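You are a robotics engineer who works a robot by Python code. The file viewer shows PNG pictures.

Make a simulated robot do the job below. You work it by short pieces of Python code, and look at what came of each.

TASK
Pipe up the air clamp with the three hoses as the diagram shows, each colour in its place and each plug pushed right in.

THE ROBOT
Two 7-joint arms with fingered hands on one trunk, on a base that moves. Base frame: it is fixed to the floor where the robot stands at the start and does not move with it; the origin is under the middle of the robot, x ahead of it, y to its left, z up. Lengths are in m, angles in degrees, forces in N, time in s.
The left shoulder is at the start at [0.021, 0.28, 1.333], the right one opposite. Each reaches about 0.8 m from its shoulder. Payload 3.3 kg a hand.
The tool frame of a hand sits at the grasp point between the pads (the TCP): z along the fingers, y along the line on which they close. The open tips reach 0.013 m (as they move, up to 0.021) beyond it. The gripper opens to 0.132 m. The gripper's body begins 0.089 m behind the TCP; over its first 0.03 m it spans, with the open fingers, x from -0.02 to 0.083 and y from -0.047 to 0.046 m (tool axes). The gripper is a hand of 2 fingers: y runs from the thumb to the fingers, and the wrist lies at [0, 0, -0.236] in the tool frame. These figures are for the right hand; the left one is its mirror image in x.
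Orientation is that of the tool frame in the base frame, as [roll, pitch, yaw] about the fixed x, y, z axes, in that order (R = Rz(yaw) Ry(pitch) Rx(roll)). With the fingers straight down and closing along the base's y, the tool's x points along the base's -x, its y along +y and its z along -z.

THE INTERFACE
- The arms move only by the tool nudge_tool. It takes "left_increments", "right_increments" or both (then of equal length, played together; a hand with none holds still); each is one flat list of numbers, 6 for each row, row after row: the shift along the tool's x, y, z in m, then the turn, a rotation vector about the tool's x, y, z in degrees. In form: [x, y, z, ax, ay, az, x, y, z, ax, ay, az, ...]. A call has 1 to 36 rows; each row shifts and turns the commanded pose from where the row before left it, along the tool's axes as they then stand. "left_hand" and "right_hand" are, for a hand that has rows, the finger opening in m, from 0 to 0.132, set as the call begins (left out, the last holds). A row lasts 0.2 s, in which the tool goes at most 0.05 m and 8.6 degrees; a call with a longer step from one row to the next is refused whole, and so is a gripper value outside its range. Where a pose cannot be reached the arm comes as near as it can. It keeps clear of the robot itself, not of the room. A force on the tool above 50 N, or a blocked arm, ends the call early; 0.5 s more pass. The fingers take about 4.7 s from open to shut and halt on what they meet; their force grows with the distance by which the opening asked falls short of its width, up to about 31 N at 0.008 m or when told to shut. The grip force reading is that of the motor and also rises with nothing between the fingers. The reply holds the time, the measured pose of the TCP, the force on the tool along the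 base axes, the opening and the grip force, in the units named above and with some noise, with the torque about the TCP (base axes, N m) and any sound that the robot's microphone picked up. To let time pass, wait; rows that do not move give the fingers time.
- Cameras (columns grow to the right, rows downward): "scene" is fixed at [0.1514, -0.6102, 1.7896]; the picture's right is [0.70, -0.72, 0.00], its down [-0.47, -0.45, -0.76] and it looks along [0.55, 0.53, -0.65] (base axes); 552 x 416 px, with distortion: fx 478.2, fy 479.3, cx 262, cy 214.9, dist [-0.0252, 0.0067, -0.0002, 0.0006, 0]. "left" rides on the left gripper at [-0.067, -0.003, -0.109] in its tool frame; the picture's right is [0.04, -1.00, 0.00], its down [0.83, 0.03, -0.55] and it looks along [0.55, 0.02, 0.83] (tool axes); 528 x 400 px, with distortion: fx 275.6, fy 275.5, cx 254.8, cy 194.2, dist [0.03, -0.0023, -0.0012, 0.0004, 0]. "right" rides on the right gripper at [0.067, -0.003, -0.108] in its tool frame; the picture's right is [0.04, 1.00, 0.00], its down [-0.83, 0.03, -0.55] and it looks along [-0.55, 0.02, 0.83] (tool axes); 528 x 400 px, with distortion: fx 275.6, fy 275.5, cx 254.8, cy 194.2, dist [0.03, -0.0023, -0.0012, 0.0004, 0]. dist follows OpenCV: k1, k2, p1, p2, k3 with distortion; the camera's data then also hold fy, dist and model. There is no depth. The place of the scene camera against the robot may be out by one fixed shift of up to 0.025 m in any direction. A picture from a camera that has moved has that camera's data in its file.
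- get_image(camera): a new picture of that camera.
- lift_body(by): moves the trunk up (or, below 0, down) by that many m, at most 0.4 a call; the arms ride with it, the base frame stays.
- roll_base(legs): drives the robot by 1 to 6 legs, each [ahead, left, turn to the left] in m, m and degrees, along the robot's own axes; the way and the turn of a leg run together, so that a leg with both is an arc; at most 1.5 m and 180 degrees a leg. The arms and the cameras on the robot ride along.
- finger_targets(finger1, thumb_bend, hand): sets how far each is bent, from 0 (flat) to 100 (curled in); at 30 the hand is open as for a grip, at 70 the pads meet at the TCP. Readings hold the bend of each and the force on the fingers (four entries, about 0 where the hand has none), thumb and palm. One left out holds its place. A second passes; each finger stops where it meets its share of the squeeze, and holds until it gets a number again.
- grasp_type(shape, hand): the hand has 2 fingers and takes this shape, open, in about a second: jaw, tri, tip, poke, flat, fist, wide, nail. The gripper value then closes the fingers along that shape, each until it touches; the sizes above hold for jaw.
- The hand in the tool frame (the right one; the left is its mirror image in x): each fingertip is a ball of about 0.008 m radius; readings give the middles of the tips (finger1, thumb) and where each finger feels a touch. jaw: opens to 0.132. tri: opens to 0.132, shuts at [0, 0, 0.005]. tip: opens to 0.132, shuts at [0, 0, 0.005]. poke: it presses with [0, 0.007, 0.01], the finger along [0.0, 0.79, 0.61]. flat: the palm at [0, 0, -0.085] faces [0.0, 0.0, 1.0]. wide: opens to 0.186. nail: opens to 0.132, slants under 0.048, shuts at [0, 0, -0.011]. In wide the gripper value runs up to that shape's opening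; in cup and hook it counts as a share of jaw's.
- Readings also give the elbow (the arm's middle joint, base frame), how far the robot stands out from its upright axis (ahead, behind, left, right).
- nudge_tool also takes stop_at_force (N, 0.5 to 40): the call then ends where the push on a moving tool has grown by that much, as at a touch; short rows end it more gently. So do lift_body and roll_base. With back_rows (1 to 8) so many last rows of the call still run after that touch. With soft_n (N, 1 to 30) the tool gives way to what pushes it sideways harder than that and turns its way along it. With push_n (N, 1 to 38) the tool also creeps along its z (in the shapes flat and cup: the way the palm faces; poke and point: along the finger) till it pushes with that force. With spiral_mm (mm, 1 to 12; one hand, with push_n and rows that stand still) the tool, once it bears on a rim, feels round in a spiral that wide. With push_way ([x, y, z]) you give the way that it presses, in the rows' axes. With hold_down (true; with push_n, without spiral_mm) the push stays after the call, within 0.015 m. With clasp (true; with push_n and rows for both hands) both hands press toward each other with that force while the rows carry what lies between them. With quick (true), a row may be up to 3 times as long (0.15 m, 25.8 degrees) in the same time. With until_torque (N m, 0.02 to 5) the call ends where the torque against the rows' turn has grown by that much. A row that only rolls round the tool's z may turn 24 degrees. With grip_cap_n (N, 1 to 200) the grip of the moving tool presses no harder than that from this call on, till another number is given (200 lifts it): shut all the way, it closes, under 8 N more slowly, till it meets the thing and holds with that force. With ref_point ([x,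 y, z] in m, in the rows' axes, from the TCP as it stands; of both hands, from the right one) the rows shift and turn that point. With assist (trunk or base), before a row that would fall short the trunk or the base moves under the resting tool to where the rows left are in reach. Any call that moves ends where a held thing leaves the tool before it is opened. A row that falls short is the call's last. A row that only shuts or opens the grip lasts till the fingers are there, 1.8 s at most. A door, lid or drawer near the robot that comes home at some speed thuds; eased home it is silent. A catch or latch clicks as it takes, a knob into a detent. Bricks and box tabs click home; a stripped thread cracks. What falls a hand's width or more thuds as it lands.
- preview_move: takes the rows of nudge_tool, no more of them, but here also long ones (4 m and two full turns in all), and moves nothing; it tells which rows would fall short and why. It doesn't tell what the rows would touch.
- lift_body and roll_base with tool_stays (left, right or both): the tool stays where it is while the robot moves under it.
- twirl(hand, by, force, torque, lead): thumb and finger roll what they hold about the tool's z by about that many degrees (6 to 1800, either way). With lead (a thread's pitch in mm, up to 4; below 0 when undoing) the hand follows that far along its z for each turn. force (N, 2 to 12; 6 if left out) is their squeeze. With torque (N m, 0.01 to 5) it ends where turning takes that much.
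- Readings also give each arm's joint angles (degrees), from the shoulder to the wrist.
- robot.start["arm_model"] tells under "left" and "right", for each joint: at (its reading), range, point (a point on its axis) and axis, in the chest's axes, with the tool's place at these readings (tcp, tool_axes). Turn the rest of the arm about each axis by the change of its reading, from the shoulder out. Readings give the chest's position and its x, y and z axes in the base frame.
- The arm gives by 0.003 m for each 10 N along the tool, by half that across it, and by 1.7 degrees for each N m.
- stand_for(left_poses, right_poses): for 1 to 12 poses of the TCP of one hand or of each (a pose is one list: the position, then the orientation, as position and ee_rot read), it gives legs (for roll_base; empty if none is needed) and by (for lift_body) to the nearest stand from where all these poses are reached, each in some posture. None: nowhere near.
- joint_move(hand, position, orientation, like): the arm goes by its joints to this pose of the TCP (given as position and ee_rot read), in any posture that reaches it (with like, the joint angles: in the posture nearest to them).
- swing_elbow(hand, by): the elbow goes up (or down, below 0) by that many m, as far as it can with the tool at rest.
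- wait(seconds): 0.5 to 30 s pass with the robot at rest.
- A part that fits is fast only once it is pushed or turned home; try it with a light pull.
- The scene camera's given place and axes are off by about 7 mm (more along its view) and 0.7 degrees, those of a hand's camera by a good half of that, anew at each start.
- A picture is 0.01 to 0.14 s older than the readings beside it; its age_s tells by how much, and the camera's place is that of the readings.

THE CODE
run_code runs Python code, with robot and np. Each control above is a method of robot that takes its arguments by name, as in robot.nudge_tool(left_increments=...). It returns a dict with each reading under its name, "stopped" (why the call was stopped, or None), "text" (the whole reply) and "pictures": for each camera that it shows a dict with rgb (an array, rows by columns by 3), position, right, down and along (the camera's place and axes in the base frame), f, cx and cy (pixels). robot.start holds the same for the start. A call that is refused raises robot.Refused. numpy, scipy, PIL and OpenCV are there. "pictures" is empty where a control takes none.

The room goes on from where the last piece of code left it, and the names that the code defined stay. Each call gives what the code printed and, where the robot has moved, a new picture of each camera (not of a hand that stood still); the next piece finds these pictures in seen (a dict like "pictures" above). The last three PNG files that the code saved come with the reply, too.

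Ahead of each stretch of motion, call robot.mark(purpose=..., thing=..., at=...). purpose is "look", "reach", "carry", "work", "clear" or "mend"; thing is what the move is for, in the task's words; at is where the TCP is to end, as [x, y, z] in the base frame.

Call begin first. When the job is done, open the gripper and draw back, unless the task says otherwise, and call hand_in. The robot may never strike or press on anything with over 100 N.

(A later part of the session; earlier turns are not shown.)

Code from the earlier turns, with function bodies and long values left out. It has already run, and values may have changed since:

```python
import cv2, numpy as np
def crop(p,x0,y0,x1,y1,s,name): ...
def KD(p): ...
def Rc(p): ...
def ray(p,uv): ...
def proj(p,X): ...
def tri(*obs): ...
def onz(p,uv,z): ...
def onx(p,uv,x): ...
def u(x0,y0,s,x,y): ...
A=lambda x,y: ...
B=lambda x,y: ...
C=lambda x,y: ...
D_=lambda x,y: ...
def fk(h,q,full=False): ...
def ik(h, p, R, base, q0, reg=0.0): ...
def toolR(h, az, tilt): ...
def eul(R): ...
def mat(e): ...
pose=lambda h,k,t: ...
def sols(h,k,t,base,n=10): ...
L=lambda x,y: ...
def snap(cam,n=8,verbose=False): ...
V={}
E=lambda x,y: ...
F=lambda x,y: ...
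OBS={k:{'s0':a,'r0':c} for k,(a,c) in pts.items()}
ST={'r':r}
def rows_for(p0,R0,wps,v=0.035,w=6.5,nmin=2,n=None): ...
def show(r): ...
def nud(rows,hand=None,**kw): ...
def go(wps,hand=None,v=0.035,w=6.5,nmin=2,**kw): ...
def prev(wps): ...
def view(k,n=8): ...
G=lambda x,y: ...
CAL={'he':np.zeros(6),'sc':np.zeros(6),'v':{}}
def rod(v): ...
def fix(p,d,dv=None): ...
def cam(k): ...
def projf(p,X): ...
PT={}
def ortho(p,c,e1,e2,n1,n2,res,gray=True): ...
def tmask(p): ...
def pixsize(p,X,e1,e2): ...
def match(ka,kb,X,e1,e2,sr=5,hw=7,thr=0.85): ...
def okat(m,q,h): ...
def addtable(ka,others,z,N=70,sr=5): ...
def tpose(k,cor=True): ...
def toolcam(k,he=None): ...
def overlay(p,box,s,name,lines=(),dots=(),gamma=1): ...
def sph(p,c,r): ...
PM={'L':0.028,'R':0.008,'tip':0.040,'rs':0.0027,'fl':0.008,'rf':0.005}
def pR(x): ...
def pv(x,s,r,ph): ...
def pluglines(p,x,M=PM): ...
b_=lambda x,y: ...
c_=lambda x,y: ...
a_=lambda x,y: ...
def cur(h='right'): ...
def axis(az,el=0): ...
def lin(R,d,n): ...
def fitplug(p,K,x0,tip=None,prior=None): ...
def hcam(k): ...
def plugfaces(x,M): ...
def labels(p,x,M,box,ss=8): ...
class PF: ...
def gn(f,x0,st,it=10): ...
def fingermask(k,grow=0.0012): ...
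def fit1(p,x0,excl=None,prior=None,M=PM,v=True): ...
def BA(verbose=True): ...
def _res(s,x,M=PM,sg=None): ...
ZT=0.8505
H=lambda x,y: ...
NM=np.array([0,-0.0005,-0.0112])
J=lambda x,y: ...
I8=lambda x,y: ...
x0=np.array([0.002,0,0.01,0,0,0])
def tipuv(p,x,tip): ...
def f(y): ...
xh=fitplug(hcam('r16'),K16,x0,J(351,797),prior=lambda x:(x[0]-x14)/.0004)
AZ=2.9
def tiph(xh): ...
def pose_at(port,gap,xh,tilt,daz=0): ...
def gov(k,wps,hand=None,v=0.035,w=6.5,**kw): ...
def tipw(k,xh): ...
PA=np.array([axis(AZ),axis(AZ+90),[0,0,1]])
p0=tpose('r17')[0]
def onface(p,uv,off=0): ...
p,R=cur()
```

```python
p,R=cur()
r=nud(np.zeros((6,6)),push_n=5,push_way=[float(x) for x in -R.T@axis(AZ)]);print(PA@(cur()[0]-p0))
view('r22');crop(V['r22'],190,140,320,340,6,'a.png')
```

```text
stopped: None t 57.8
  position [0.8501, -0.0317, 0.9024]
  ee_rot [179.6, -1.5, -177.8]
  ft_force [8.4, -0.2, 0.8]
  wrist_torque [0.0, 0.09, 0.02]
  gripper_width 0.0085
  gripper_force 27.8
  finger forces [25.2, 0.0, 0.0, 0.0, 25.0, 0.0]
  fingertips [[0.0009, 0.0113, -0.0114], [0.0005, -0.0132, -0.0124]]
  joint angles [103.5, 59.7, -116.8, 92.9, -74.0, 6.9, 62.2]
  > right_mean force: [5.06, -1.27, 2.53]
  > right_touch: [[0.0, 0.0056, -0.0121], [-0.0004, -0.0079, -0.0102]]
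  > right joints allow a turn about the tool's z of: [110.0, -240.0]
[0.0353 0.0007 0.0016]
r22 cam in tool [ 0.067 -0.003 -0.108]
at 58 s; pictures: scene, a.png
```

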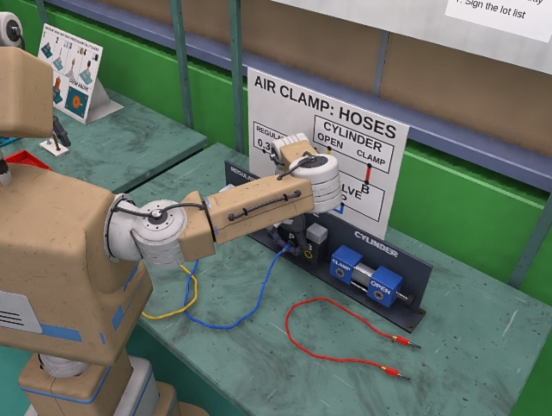

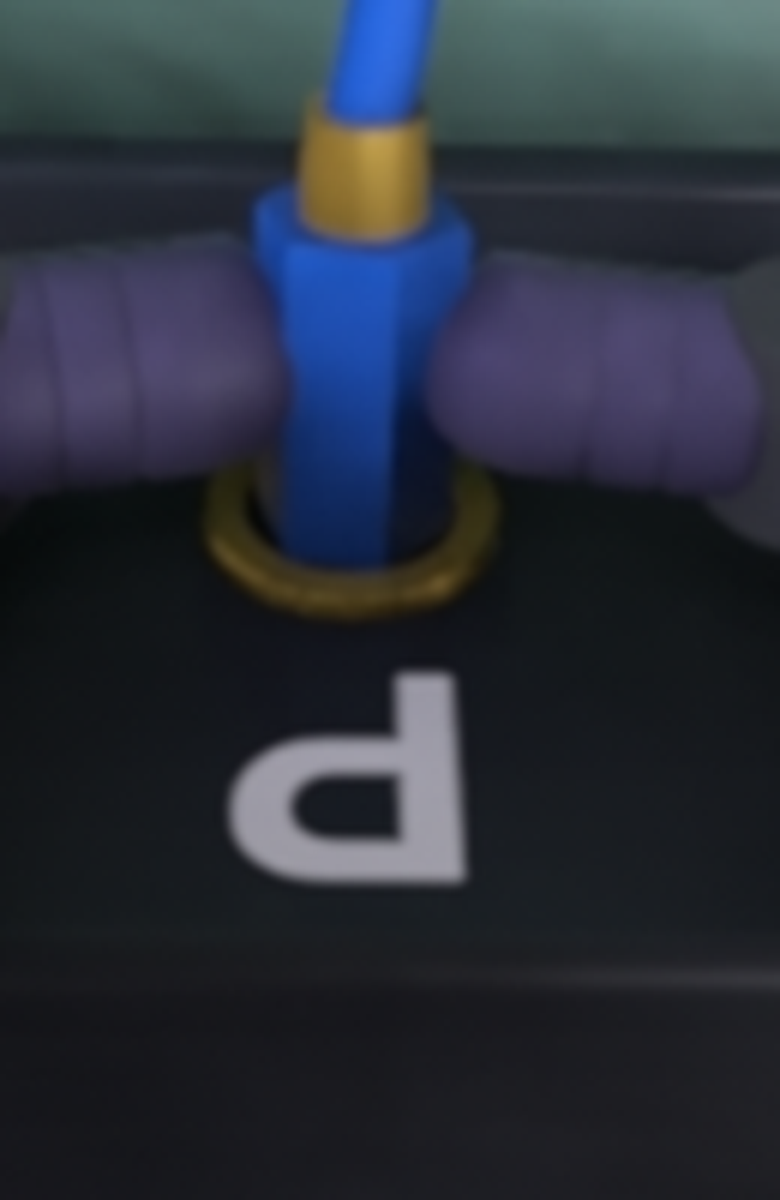

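```python
p,R=cur()
robot.mark(purpose='clear',thing='blue hose plug in valve port P',at=list(p+[-0.01,0,0.03]))
r=nud(np.zeros((1,6)),hand=0.028)
if r['right_gripper_width']>0.02:
    p,R=cur()
    robot.mark(purpose='reach',thing='blue hose, second plug',at=[0.71,0.18,0.85])
    r=go([(p+[-0.012,0,0.03],R),([0.775,0.045,0.955],toolR('right',25,0)),([0.715,0.15,0.93],toolR('right',58,0))],v=0.03)
    view('r23');crop(V['r23'],0,0,528,400,2.5,'a.png');V['l1']=snap('left',3);crop(V['l1'],280,0,528,160,4,'b.png')
```

```text
stopped: None t 59.9
  position [0.8515, -0.0335, 0.9017]
  ee_rot [179.6, -1.7, -177.8]
  ft_force [0.2, 0.5, 1.1]
  wrist_torque [0.0, 0.01, -0.02]
  gripper_width 0.0288
  gripper_force 0.0
  finger forces [0.0, 0.0, 0.1, 0.0, 0.0, 0.0]
  fingertips [[0.0004, 0.0216, -0.0115], [-0.0001, -0.0225, -0.0121]]
  joint angles [103.5, 59.4, -116.9, 92.0, -74.1, 7.3, 61.6]
  > right_mean force: [0.37, 0.26, 0.22]
  > right joints allow a turn about the tool's z of: [110.0, -240.0]
stopped: None t 62.7
  position [0.7145, 0.1482, 0.9267]
  ee_rot [-179.6, -0.5, -122.1]
  ft_force [-0.2, 0.8, -0.2]
  wrist_torque [-0.01, -0.02, -0.02]
  gripper_width 0.0292
  gripper_force 0.1
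  finger forces [0.0, 0.1, 0.0, 0.1, 0.1, 0.0]
  fingertips [[0.0004, 0.0216, -0.0115], [-0.0001, -0.0225, -0.0121]]
  joint angles [107.7, 28.5, -115.7, 113.8, -68.8, 6.5, 57.2]
  > right joints allow a turn about the tool's z of: [110.0, -230.0]
r23 cam in tool [ 0.067 -0.003 -0.108]
at 63 s; pictures: scene, right, a.png, b.png
```

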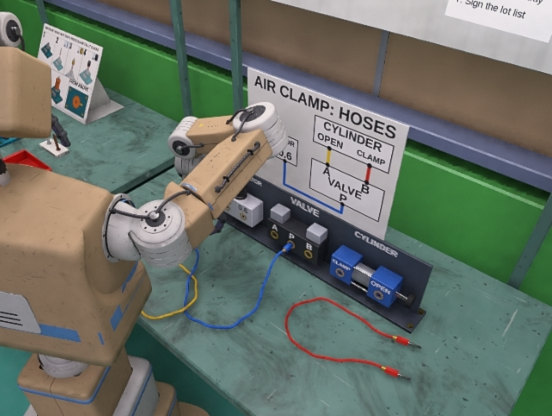

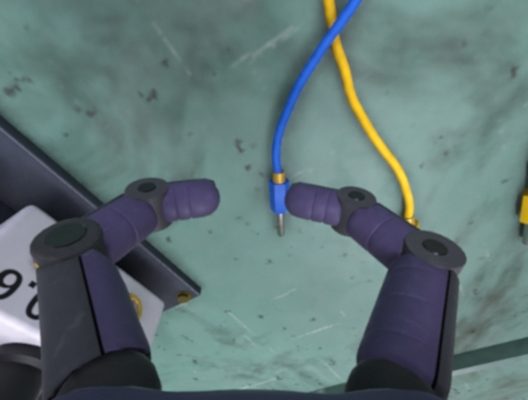

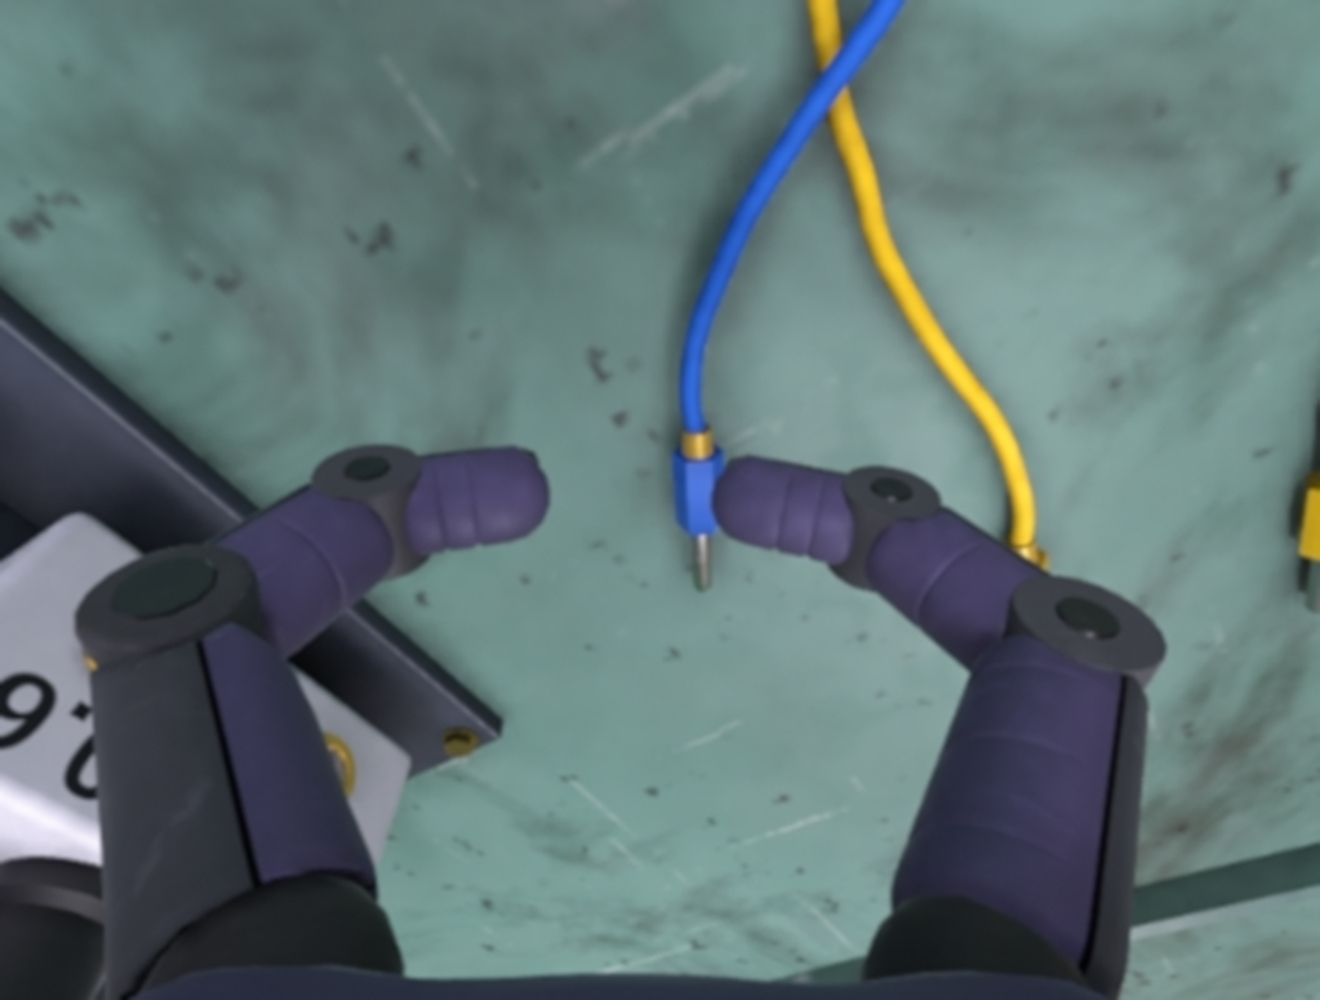

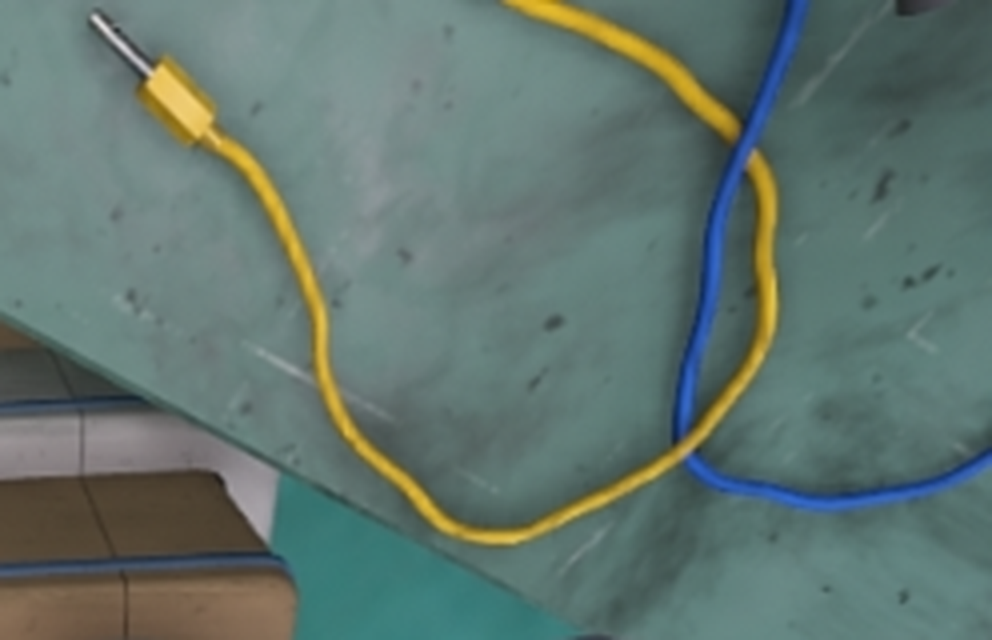

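```python
PM['rs']=0.0025
def quick(k,fer,tip,zc=0.8573,zt=None):
    # fer: pixel of the middle of the body's rear top edge; tip: pixel of stem's end
    c=cam(k);a=onz(c,fer,zc+0.0069);b=onz(c,tip,(zc if zt is None else zt)+0.0015);d=b-a;az=np.degrees(np.arctan2(d[1],d[0]))
    x=np.r_[a+axis(az)*PM['L']/2-[0,0,.0069],az,0,0];print(x,'len',np.linalg.norm(d[:2]));return x
xb2=quick('r23',G(697,459),G(703,590),0.8590,0.854)
overlay(cam('r23'),(250,160,310,245),12,'a.png',pluglines(cam('r23'),xb2))
```

```text
[ 0.7201  0.2009  0.859  65.5566  0.      0.    ] len 0.06069299291363233
at 63 s; pictures: a.png
```

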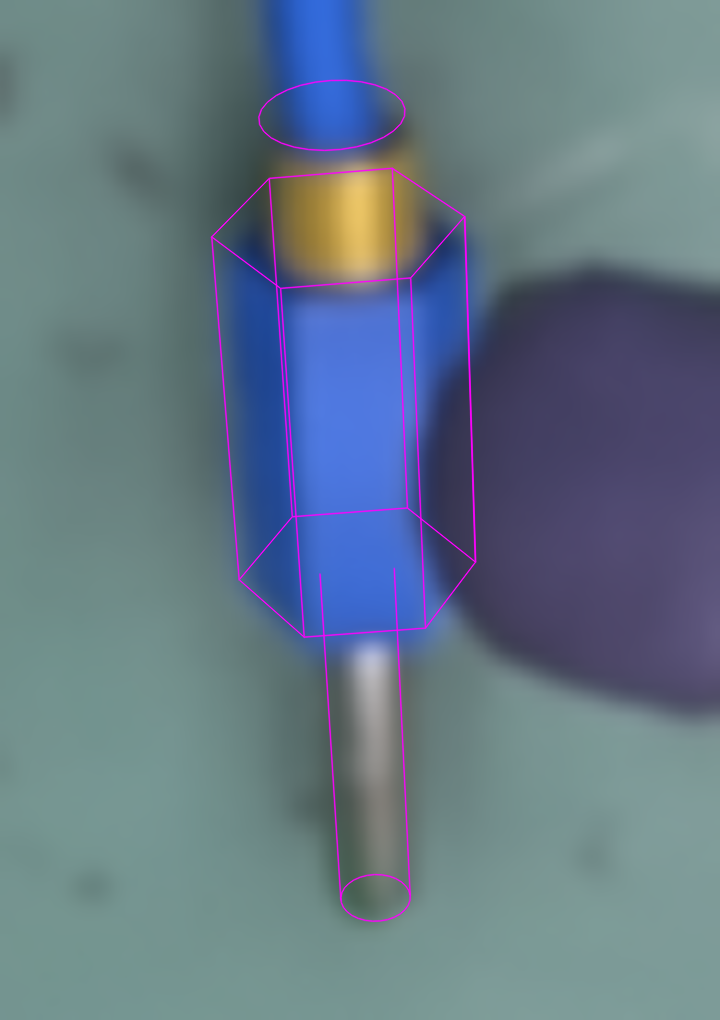

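```python
Q=lambda x,y:u(250,160,12,x,y)
xb2=fitplug(cam('r23'),[(-1,60,Q(424,292)),(-1,120,Q(290,297)),(-1,180,Q(222,250)),(-1,0,Q(483,232)),(1,60,Q(432,645)),(1,120,Q(305,650)),(1,180,Q(240,585))],xb2,Q(376,925),prior=lambda x:(x[2]-0.857)/.0005)
def pregrasp(x,h=0.012,s=-0.003):
    Rg=toolR('right',x[3],0);g=x[:3]+s*axis(x[3]);g[2]=ZT+h;return g-Rg@NM,Rg
pg,Rg=pregrasp(xb2)
robot.mark(purpose='reach',thing='blue hose, second plug',at=list(pg-[0,0,.004]))
r=go([(pg+[0,0,0.022],Rg),(pg,Rg)],v=0.018)
view('r24');overlay(cam('r24'),(130,110,380,310),5,'a.png',pluglines(cam('r24'),xb2))
```

```text
plug [ 0.7204  0.2031  0.8572 64.5996  0.0042  1.1707] +- [0.0002 0.0003 0.0005 0.282  0.4821 1.3503] rms 0.77
stopped: None t 64.4
  position [0.7197, 0.2001, 0.8517]
  ee_rot [180.0, 0.1, -115.4]
  ft_force [0.4, 0.3, 0.2]
  wrist_torque [0.02, -0.01, 0.01]
  gripper_width 0.0292
  gripper_force 0.1
  finger forces [0.0, 0.1, 0.0, 0.0, 0.0, 0.0]
  fingertips [[0.0004, 0.0216, -0.0115], [-0.0001, -0.0225, -0.0121]]
  joint angles [96.1, 17.9, -119.0, 95.9, -62.1, 1.9, 44.6]
  > right joints allow a turn about the tool's z of: [130.0, -230.0]
r24 cam in tool [ 0.067 -0.003 -0.108]
at 64 s; pictures: scene, right, a.png
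```

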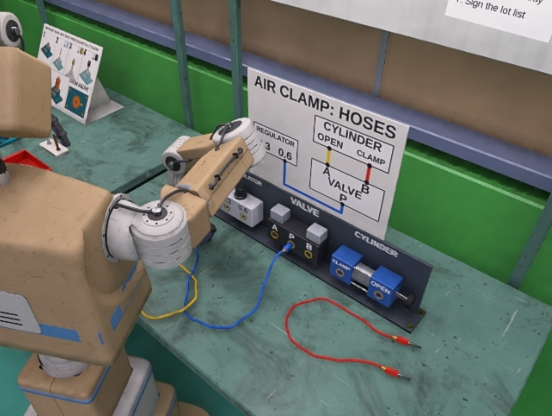

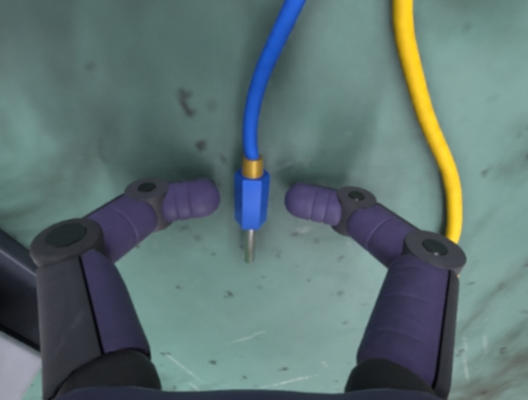

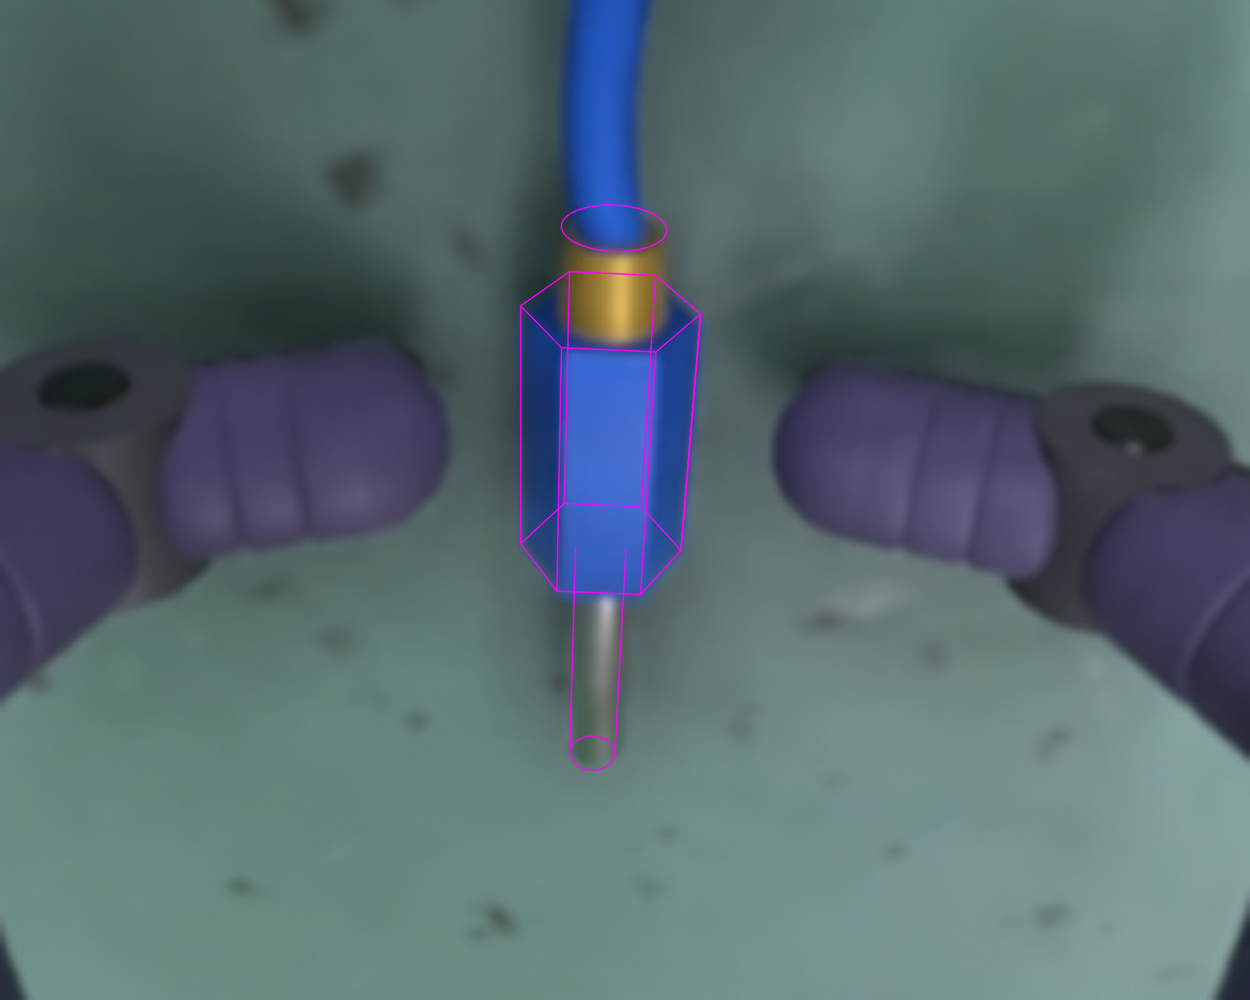

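```python
def pinch(k):
    r=nud(np.zeros((7,6)),push_n=3.5)
    if r['right_ft_force'][2]<2: r=nud(np.zeros((3,6)),push_n=3.5)
    r=nud(np.zeros((3,6)),hand=0.0,push_n=3.5,grip_cap_n=12)
    view(k);crop(V[k],190,140,320,290,8,'b.png');return r
def carry(wps,v=0.025,w=6):
    p,R=cur();rows=np.r_[lin(R,[0,0,0.004],1),lin(R,[0,0,0.014],2),rows_for(p+[0,0,0.018],R,wps,v=v,w=w)];print(len(rows),'rows');return nud(rows)
XH0=xh.copy()
r=pinch('r25')
if r['right_gripper_force']>10 and r['right_gripper_width']>0.0105:
    port=PT['0.6'].copy();port[2]=0.912;tg=pose_at(port,0.018,XH0,-1)
    robot.mark(purpose='carry',thing='blue hose plug to regulator port 0.6',at=list(tg[0]))
    r=carry([([0.745,0.165,0.895],toolR('right',32,0)),tg])
    view('r26');crop(V['r26'],190,140,320,340,6,'a.png')
```

```text
stopped: None t 66.0
  position [0.7203, 0.2004, 0.8462]
  ee_rot [180.0, 0.2, -115.4]
  ft_force [0.1, -1.1, 5.3]
  wrist_torque [-0.02, -0.04, -0.01]
  gripper_width 0.0291
  gripper_force 0.0
  finger forces [2.4, 0.1, 0.1, 0.1, 2.5, 0.0]
  fingertips [[0.0004, 0.0216, -0.0115], [0.0001, -0.0224, -0.0107]]
  joint angles [95.4, 17.7, -119.2, 95.2, -61.8, 1.5, 44.2]
  > right_mean force: [0.06, 0.11, 1.54]
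  > right_touch: [[0.0017, 0.0175, -0.0028], [-0.0001, -0.0227, -0.003]]
  > right joints allow a turn about the tool's z of: [130.0, -220.0]
stopped: None t 68.4
  position [0.7199, 0.2004, 0.8468]
  ee_rot [-179.9, 0.2, -115.4]
  ft_force [1.0, -0.6, 4.3]
  wrist_torque [-0.05, -0.07, -0.04]
  gripper_width 0.0115
  gripper_force 12.1
  finger forces [9.1, 0.0, 0.0, 0.1, 12.7, 0.1]
  fingertips [[-0.0003, 0.0118, -0.0128], [-0.0001, -0.0143, -0.0114]]
  joint angles [95.3, 17.6, -119.2, 95.3, -61.8, 1.4, 44.3]
  > right_mean force: [0.35, -1.27, 4.29]
  > right_touch: [[0.0004, 0.0051, -0.0132], [0.0006, -0.0113, -0.0079]]
  > right joints allow a turn about the tool's z of: [130.0, -220.0]
r25 cam in tool [ 0.067 -0.003 -0.108]
15 rows
stopped: None t 71.8
  position [0.7969, 0.1384, 0.9003]
  ee_rot [-180.0, -1.5, -177.1]
  ft_force [-0.5, 0.2, 0.2]
  wrist_torque [0.03, -0.02, 0.01]
  gripper_width 0.0101
  gripper_force 11.9
  finger forces [9.5, 0.1, 0.1, 0.0, 8.8, 0.1]
  fingertips [[0.0005, 0.0123, -0.0117], [-0.0001, -0.0143, -0.0114]]
  joint angles [99.7, 32.5, -112.6, 91.4, -72.1, 8.2, 87.5]
  > right_touch: [[-0.0001, 0.0057, -0.0118], [-0.0005, -0.0089, -0.0103]]
  > right joints allow a turn about the tool's z of: [90.0, -270.0]
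r26 cam in tool [ 0.0668 -0.003  -0.1081]
at 72 s; pictures: scene, right, b.png, a.png
```

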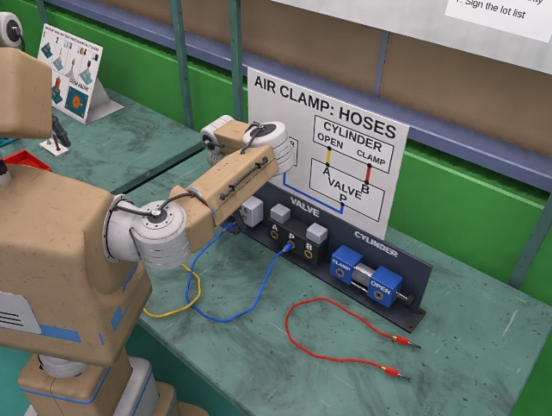

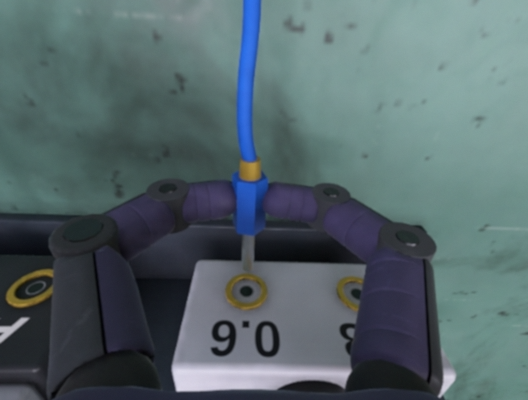

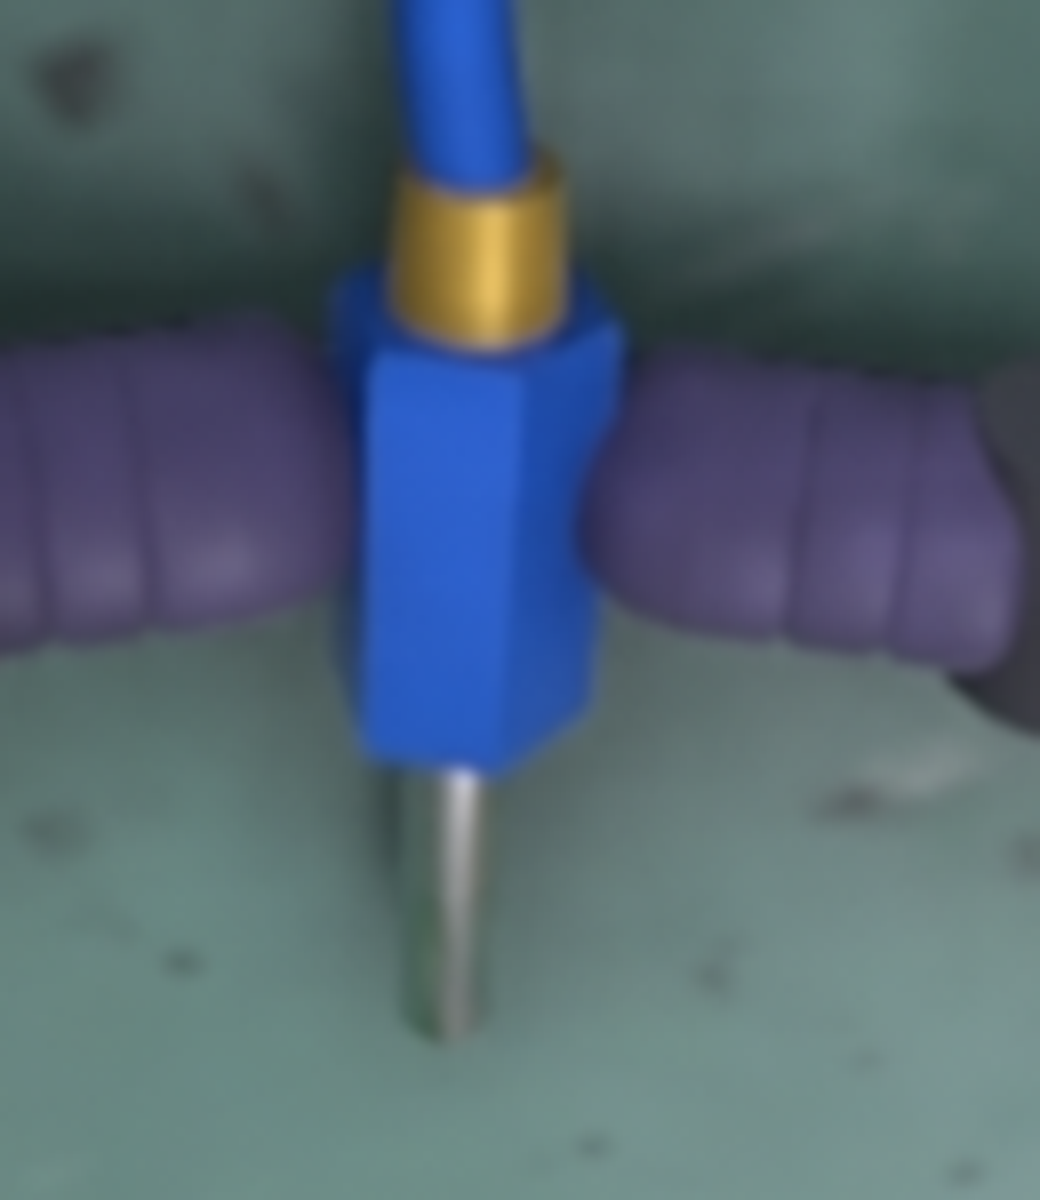

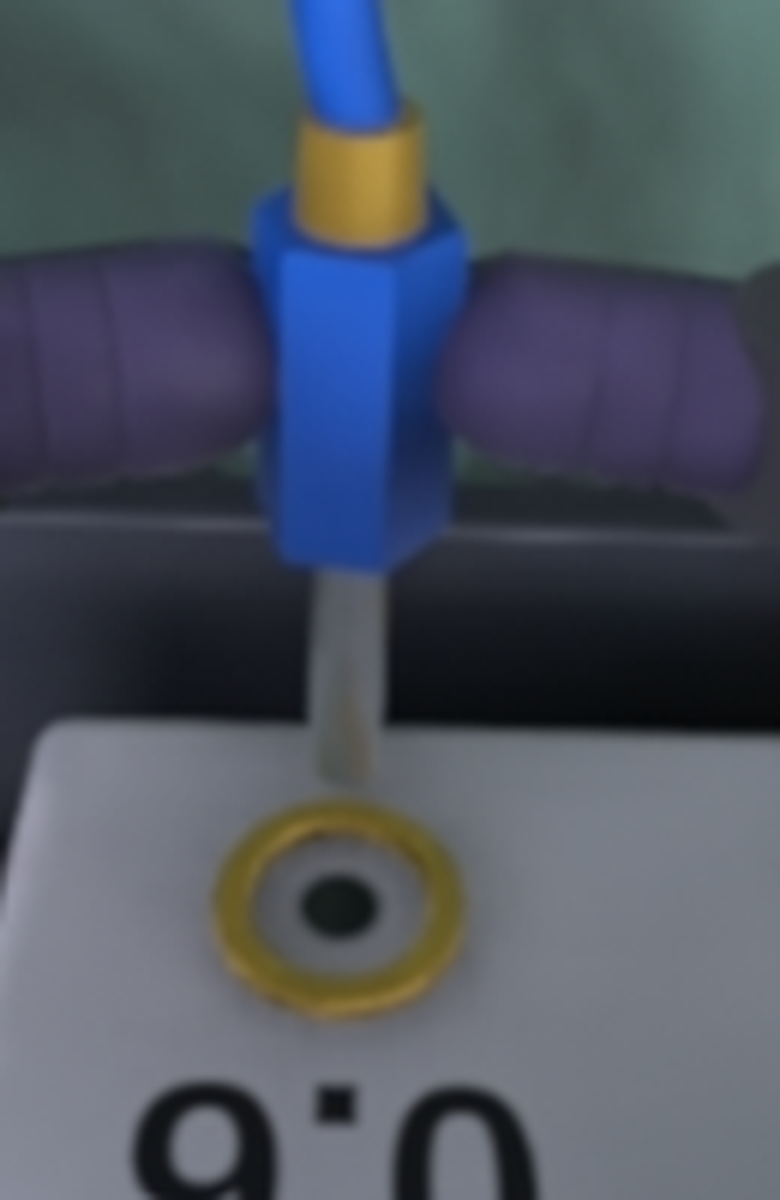

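```python
def inhand(kt,Kt,tipt,k,K,tip):
    xt=fitplug(hcam(kt),Kt,x0,tipt,prior=lambda x:(x[2]-0.0105)/.0002)
    return fitplug(hcam(k),K,xt,tip,prior=lambda x:(x[0]-xt[0])/.0004)
def KK(F_,pts): return [(s,ph,F_(*q)) for (s,ph),q in zip([(-1,60),(-1,120),(-1,180),(-1,0),(1,60),(1,120),(1,0),(1,180)],pts) if q]
xh=inhand('r25',KK(I8,[(525,370),(375,352),(328,295),(628,335),(503,776),(362,757),(594,712)]),I8(446,1046),'r26',KK(J,[(397,262),(284,247),(251,210),(472,237),(385,574),(277,562),(451,530)]),J(346,788))
OBS['0.6']['r26']=J(340,907);OBS['A']['r26']=(34.5,287.5);OBS['A'].pop('r26')
addtable('r26',['r23','r1','r2','r16'],CAL['z'],N=30);addtable('r23',['r2','r3','r7'],CAL['z'],N=25);BA(['0.6','P','0.3'])
e=PA@(PT['0.6']-tipw('r26',xh));print('port - tip',e,tiph(xh),CAL['v']['r26'])
```

```text
plug [ 0.0026 -0.002   0.0104 -0.4347 -0.5655 11.3766] +- [0.0002 0.0001 0.0002 0.1642 0.2569 0.7447] rms 1.81
plug [ 0.0027 -0.0016  0.0091  0.3312  1.8246 12.1304] +- [0.0003 0.0001 0.0004 0.1652 0.3548 0.7748] rms 1.8
r26 table features 13
r23 table features 14
he [ 0.0007 -0.0002 -0.0053 -0.0014  0.0053  0.0034] +- [0.0003 0.0003 0.0005 0.0009 0.0012 0.0013]
table z 0.8496 0.0006
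{'r0': (55, 0.16), 'r1': (83, 0.12), 'r11': (20, 0.08), 'r16': (22, 0.12), 'r17': (13, 0.13), 'r2': (88, 0.13), 'r23': (24, 0.12), 'r26': (14, 0.08), 'r3': (74, 0.07), 'r4': (43, 0.1), 'r7': (59, 0.06), 'r9': (11, 0.07), 's0': (87, 0.17)}
0.3 [0.8539 0.2044 0.9117] [0.0006 0.0005 0.0006]
0.6 [0.8573 0.1407 0.9116] [0.0009 0.0005 0.001 ]
P [ 0.8651 -0.032   0.9124] [0.001  0.0005 0.0009]
port - tip [ 0.0177 -0.0002  0.0006] [ 0.0454 -0.0013  0.0104] [-0.0012  0.0002  0.0002 -0.0001  0.001  -0.0002]
at 72 s; pictures: none, as the robot has not moved
```

```python
def feed(k,e):
    p,R=tpose(k);ST['p0']=p+axis(AZ)*e[0]
    d=PA.T@[e[0]-0.004,e[1],e[2]];n=max(1,int(np.ceil(np.linalg.norm(d)/0.005)))
    rows=np.r_[lin(R,d,n),lin(R,axis(AZ)*0.009,6),lin(R,axis(AZ)*0.009,3)]
    r=nud(rows,stop_at_force=4);print('depth',PA@(cur()[0]-ST['p0']));return r
def home(n=13):
    p,R=cur();r=nud(np.zeros((n,6)),hand=0.0,grip_cap_n=28,push_n=25,push_way=[float(x) for x in R.T@axis(AZ)]);print('depth',PA@(cur()[0]-ST['p0']));return r
def pull():
    p,R=cur();r=nud(np.zeros((6,6)),push_n=4,push_way=[float(x) for x in -R.T@axis(AZ)]);print('depth',PA@(cur()[0]-ST['p0']));return r
robot.mark(purpose='work',thing='blue hose plug into regulator port 0.6',at=list(tpose('r26')[0]+axis(AZ)*(e[0]+0.03)))
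r=feed('r26',e)
view('r27',3);crop(V['r27'],190,140,320,340,5,'b.png')
if r['stopped'] is None and abs(r['right_ft_force'][0])<2.5:
    r=home()
    view('r28',3);crop(V['r28'],190,140,320,340,5,'a.png')
```

```text
stopped: stopped in row 12 (right hand): the force on the tool changed by as much as was asked; the commanded pose now lies on the row's line, as far along as the tool got t 75.2
  position [0.8235, 0.1408, 0.8999]
  ee_rot [-179.9, -1.2, -177.0]
  ft_force [-1.2, 0.2, -0.2]
  wrist_torque [0.01, -0.01, -0.04]
  gripper_width 0.0102
  gripper_force 11.8
  finger forces [9.7, 0.0, 0.1, 0.1, 9.6, 0.0]
  fingertips [[0.0002, 0.0125, -0.0113], [-0.0004, -0.0143, -0.0118]]
  joint angles [99.5, 30.7, -113.9, 82.3, -71.8, 11.0, 80.6]
  > right_touch: [[0.0002, 0.0059, -0.0118], [0.0008, -0.0089, -0.0095]]
  > right joints allow a turn about the tool's z of: [90.0, -260.0]
  > stopped in row 12 (right hand): the force on the tool changed by as much as was asked; the commanded pose now lies on the row's line, as far along as the tool got
depth [ 0.0106 -0.0006  0.0007]
r27 cam in tool [ 0.067 -0.003 -0.108]
at 75 s; pictures: scene, right, b.png
```

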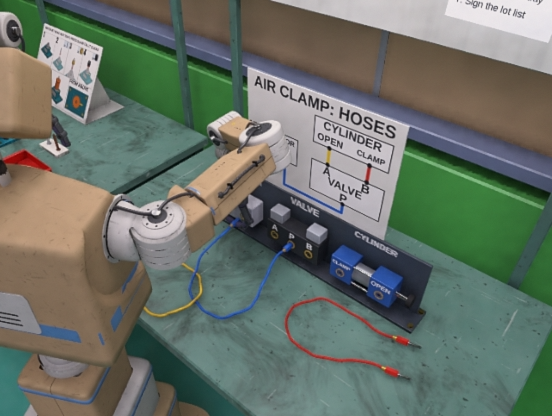

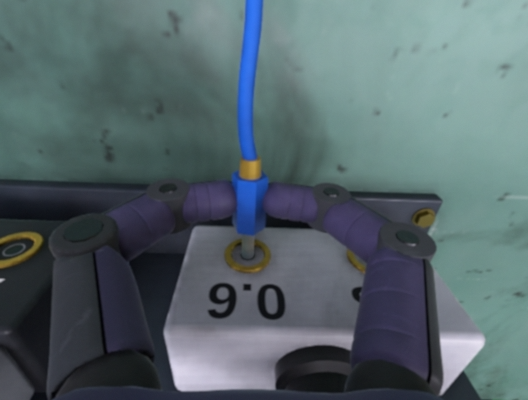

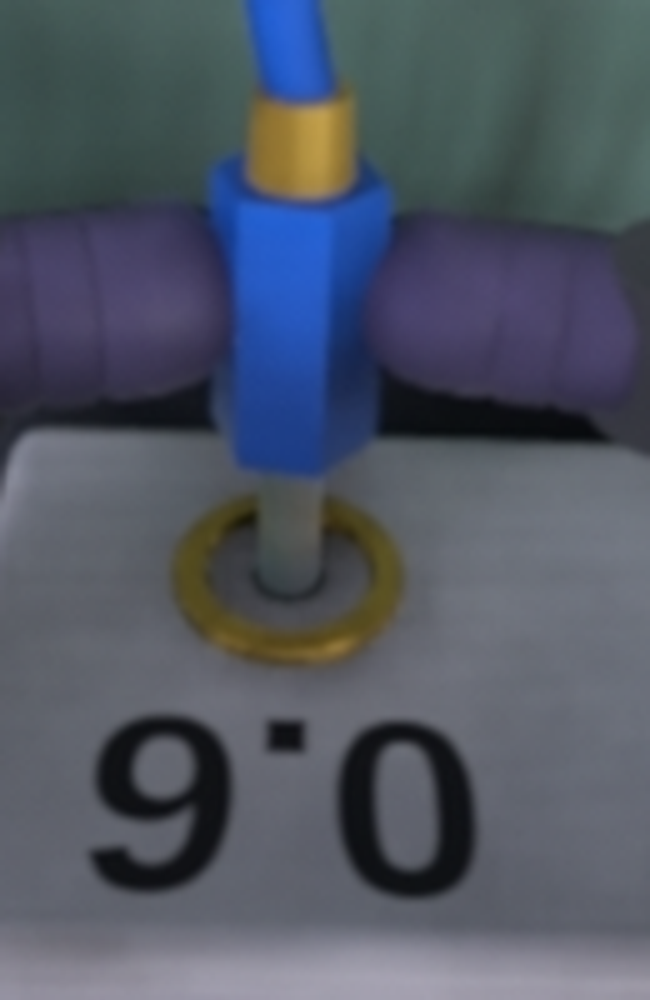

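```python
c=cam('r27');zt=onface(c,(300,327))[2];print('top',zt)
kb=onz(c,(318,345),zt);print('knob front',kb,(kb-PT['0.6'])@axis(AZ))
for off in (0.012,0.016):print(off,onface(cam('r2'),G(305,477),off))
crop(V['r2'],85,140,165,215,12,'a.png')
```

```text
top 0.9520725874776494
knob front [0.8671 0.1713 0.9521] 0.011334497327681785
0.012 [0.867  0.1684 0.9894]
0.016 [0.8709 0.1702 0.9863]
at 75 s; pictures: a.png
```

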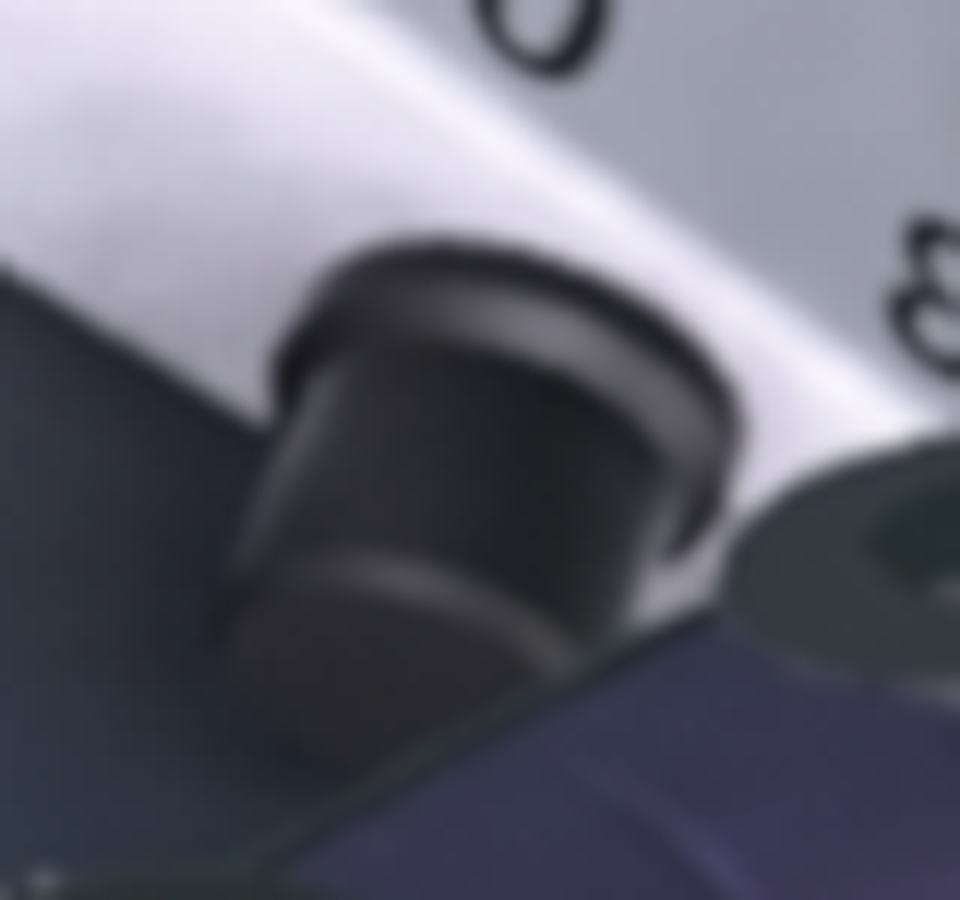

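```python
def seat(k):
    r=home(14)
    if 'snap' not in r['text']: r=home(7)
    view(k+'a',3);crop(V[k+'a'],190,140,320,300,5,'b.png')
    if 'snap' in r['text']:
        r=pull();view(k+'b',3);crop(V[k+'b'],190,140,320,300,5,'a.png')
    return r
r=seat('r28')
```

```text
stopped: None t 78.2
  position [0.8431, 0.1404, 0.9011]
  ee_rot [-179.7, -1.5, -177.0]
  ft_force [-23.2, -2.5, 0.2]
  wrist_torque [0.01, -0.29, -0.04]
  gripper_width 0.0084
  gripper_force 27.9
  finger forces [25.5, 0.1, 0.1, 0.0, 27.2, 0.1]
  fingertips [[0.0008, 0.0101, -0.012], [-0.0004, -0.0143, -0.0118]]
  joint angles [98.9, 27.7, -115.8, 72.5, -71.5, 14.7, 74.2]
  > right_mean force: [-13.89, -1.61, 1.21]
  > right_touch: [[-0.0004, 0.0063, -0.0133], [0.0003, -0.0085, -0.0115]]
  > right joints allow a turn about the tool's z of: [100.0, -260.0]
  > heard: snap
depth [0.0306 0.0001 0.0003]
r28a cam in tool [ 0.067 -0.003 -0.108]
stopped: None t 79.6
  position [0.8426, 0.1403, 0.9006]
  ee_rot [-179.9, -1.2, -177.1]
  ft_force [8.1, 0.9, -0.5]
  wrist_torque [-0.02, 0.11, 0.01]
  gripper_width 0.0085
  gripper_force 28.0
  finger forces [26.2, 0.1, 0.1, 0.1, 25.2, 0.0]
  fingertips [[0.0, 0.0109, -0.0133], [-0.0004, -0.0143, -0.0118]]
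  joint angles [99.2, 29.3, -114.5, 76.6, -71.9, 12.7, 76.5]
  > right_mean force: [1.13, -0.08, 0.96]
  > right_touch: [[0.0, 0.0063, -0.0129], [0.0002, -0.0085, -0.0111]]
  > right joints allow a turn about the tool's z of: [100.0, -260.0]
depth [ 0.0297  0.     -0.0012]
r28b cam in tool [ 0.067 -0.003 -0.108]
at 80 s; pictures: scene, right, b.png, a.png
```

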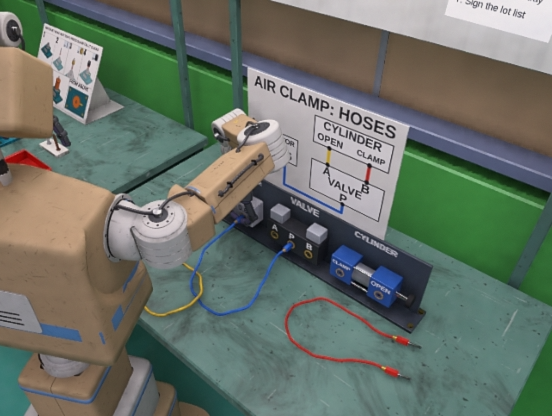

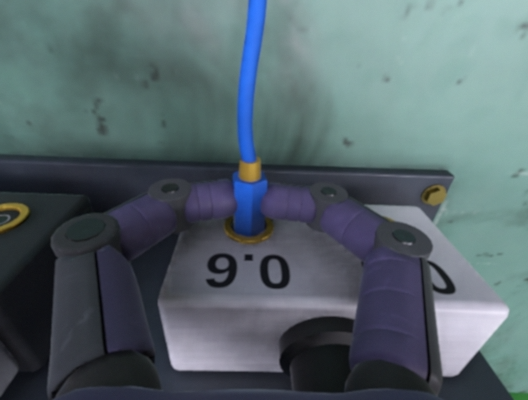

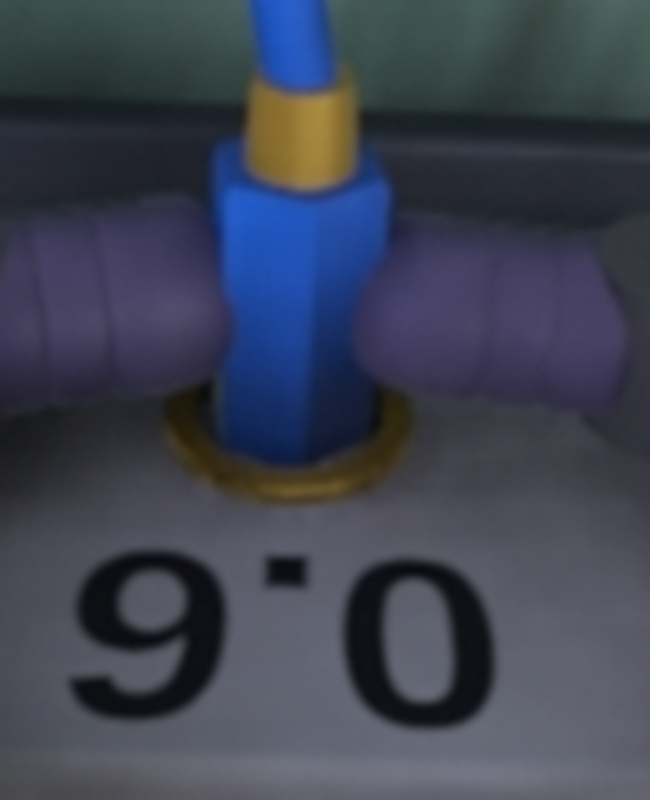

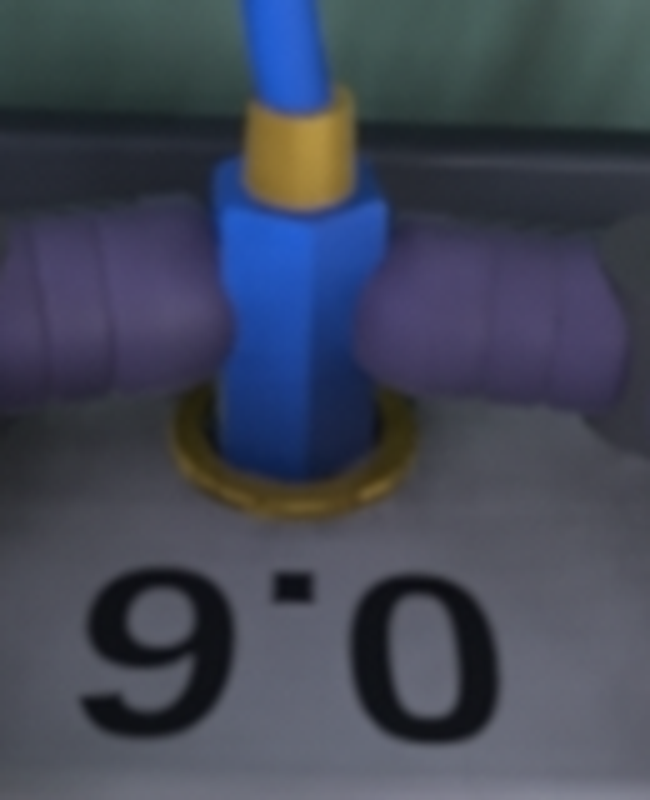

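```python
V['s1']=snap('scene',10)
crop(V['s1'],370,270,440,390,10,'a.png');crop(V['r0'],130,215,210,305,12,'b.png')
print(tri((cam('s0'),A(841,960)),(cam('r0'),C(193,565))),PT['baseR'],PT['red1'],PT['red2'])
for k,a,b in [('r1',D_(746,347),D_(908,405)),('r2',D_(682,528),D_(843,596))]:
    a,b=onz(cam('s0'),a,0.858),onz(cam('s0'),b,0.855);d=b-a;print(k,a,b,np.degrees(np.arctan2(d[1],d[0])))
print(onz(cam('s0'),D_(793,365),.857),onz(cam('s0'),D_(730,552),.857),'bolt',onz(cam('s0'),D_(843,272),.859))
```

```text
(array([ 0.9106, -0.3609,  0.9184]), [0.001, 0.001]) [ 0.8829 -0.3948  0.8536] [ 0.8432 -0.3931  0.8614] [ 0.7577 -0.4193  0.8614]
r1 [ 0.84   -0.3749  0.858 ] [ 0.8622 -0.4331  0.855 ] -69.1589626443909
r2 [ 0.7559 -0.4006  0.858 ] [ 0.7744 -0.4572  0.855 ] -71.92911022439803
[ 0.8461 -0.3922  0.857 ] [ 0.7602 -0.4185  0.857 ] bolt [ 0.8962 -0.3838  0.859 ]
at 80 s; pictures: a.png, b.png
```

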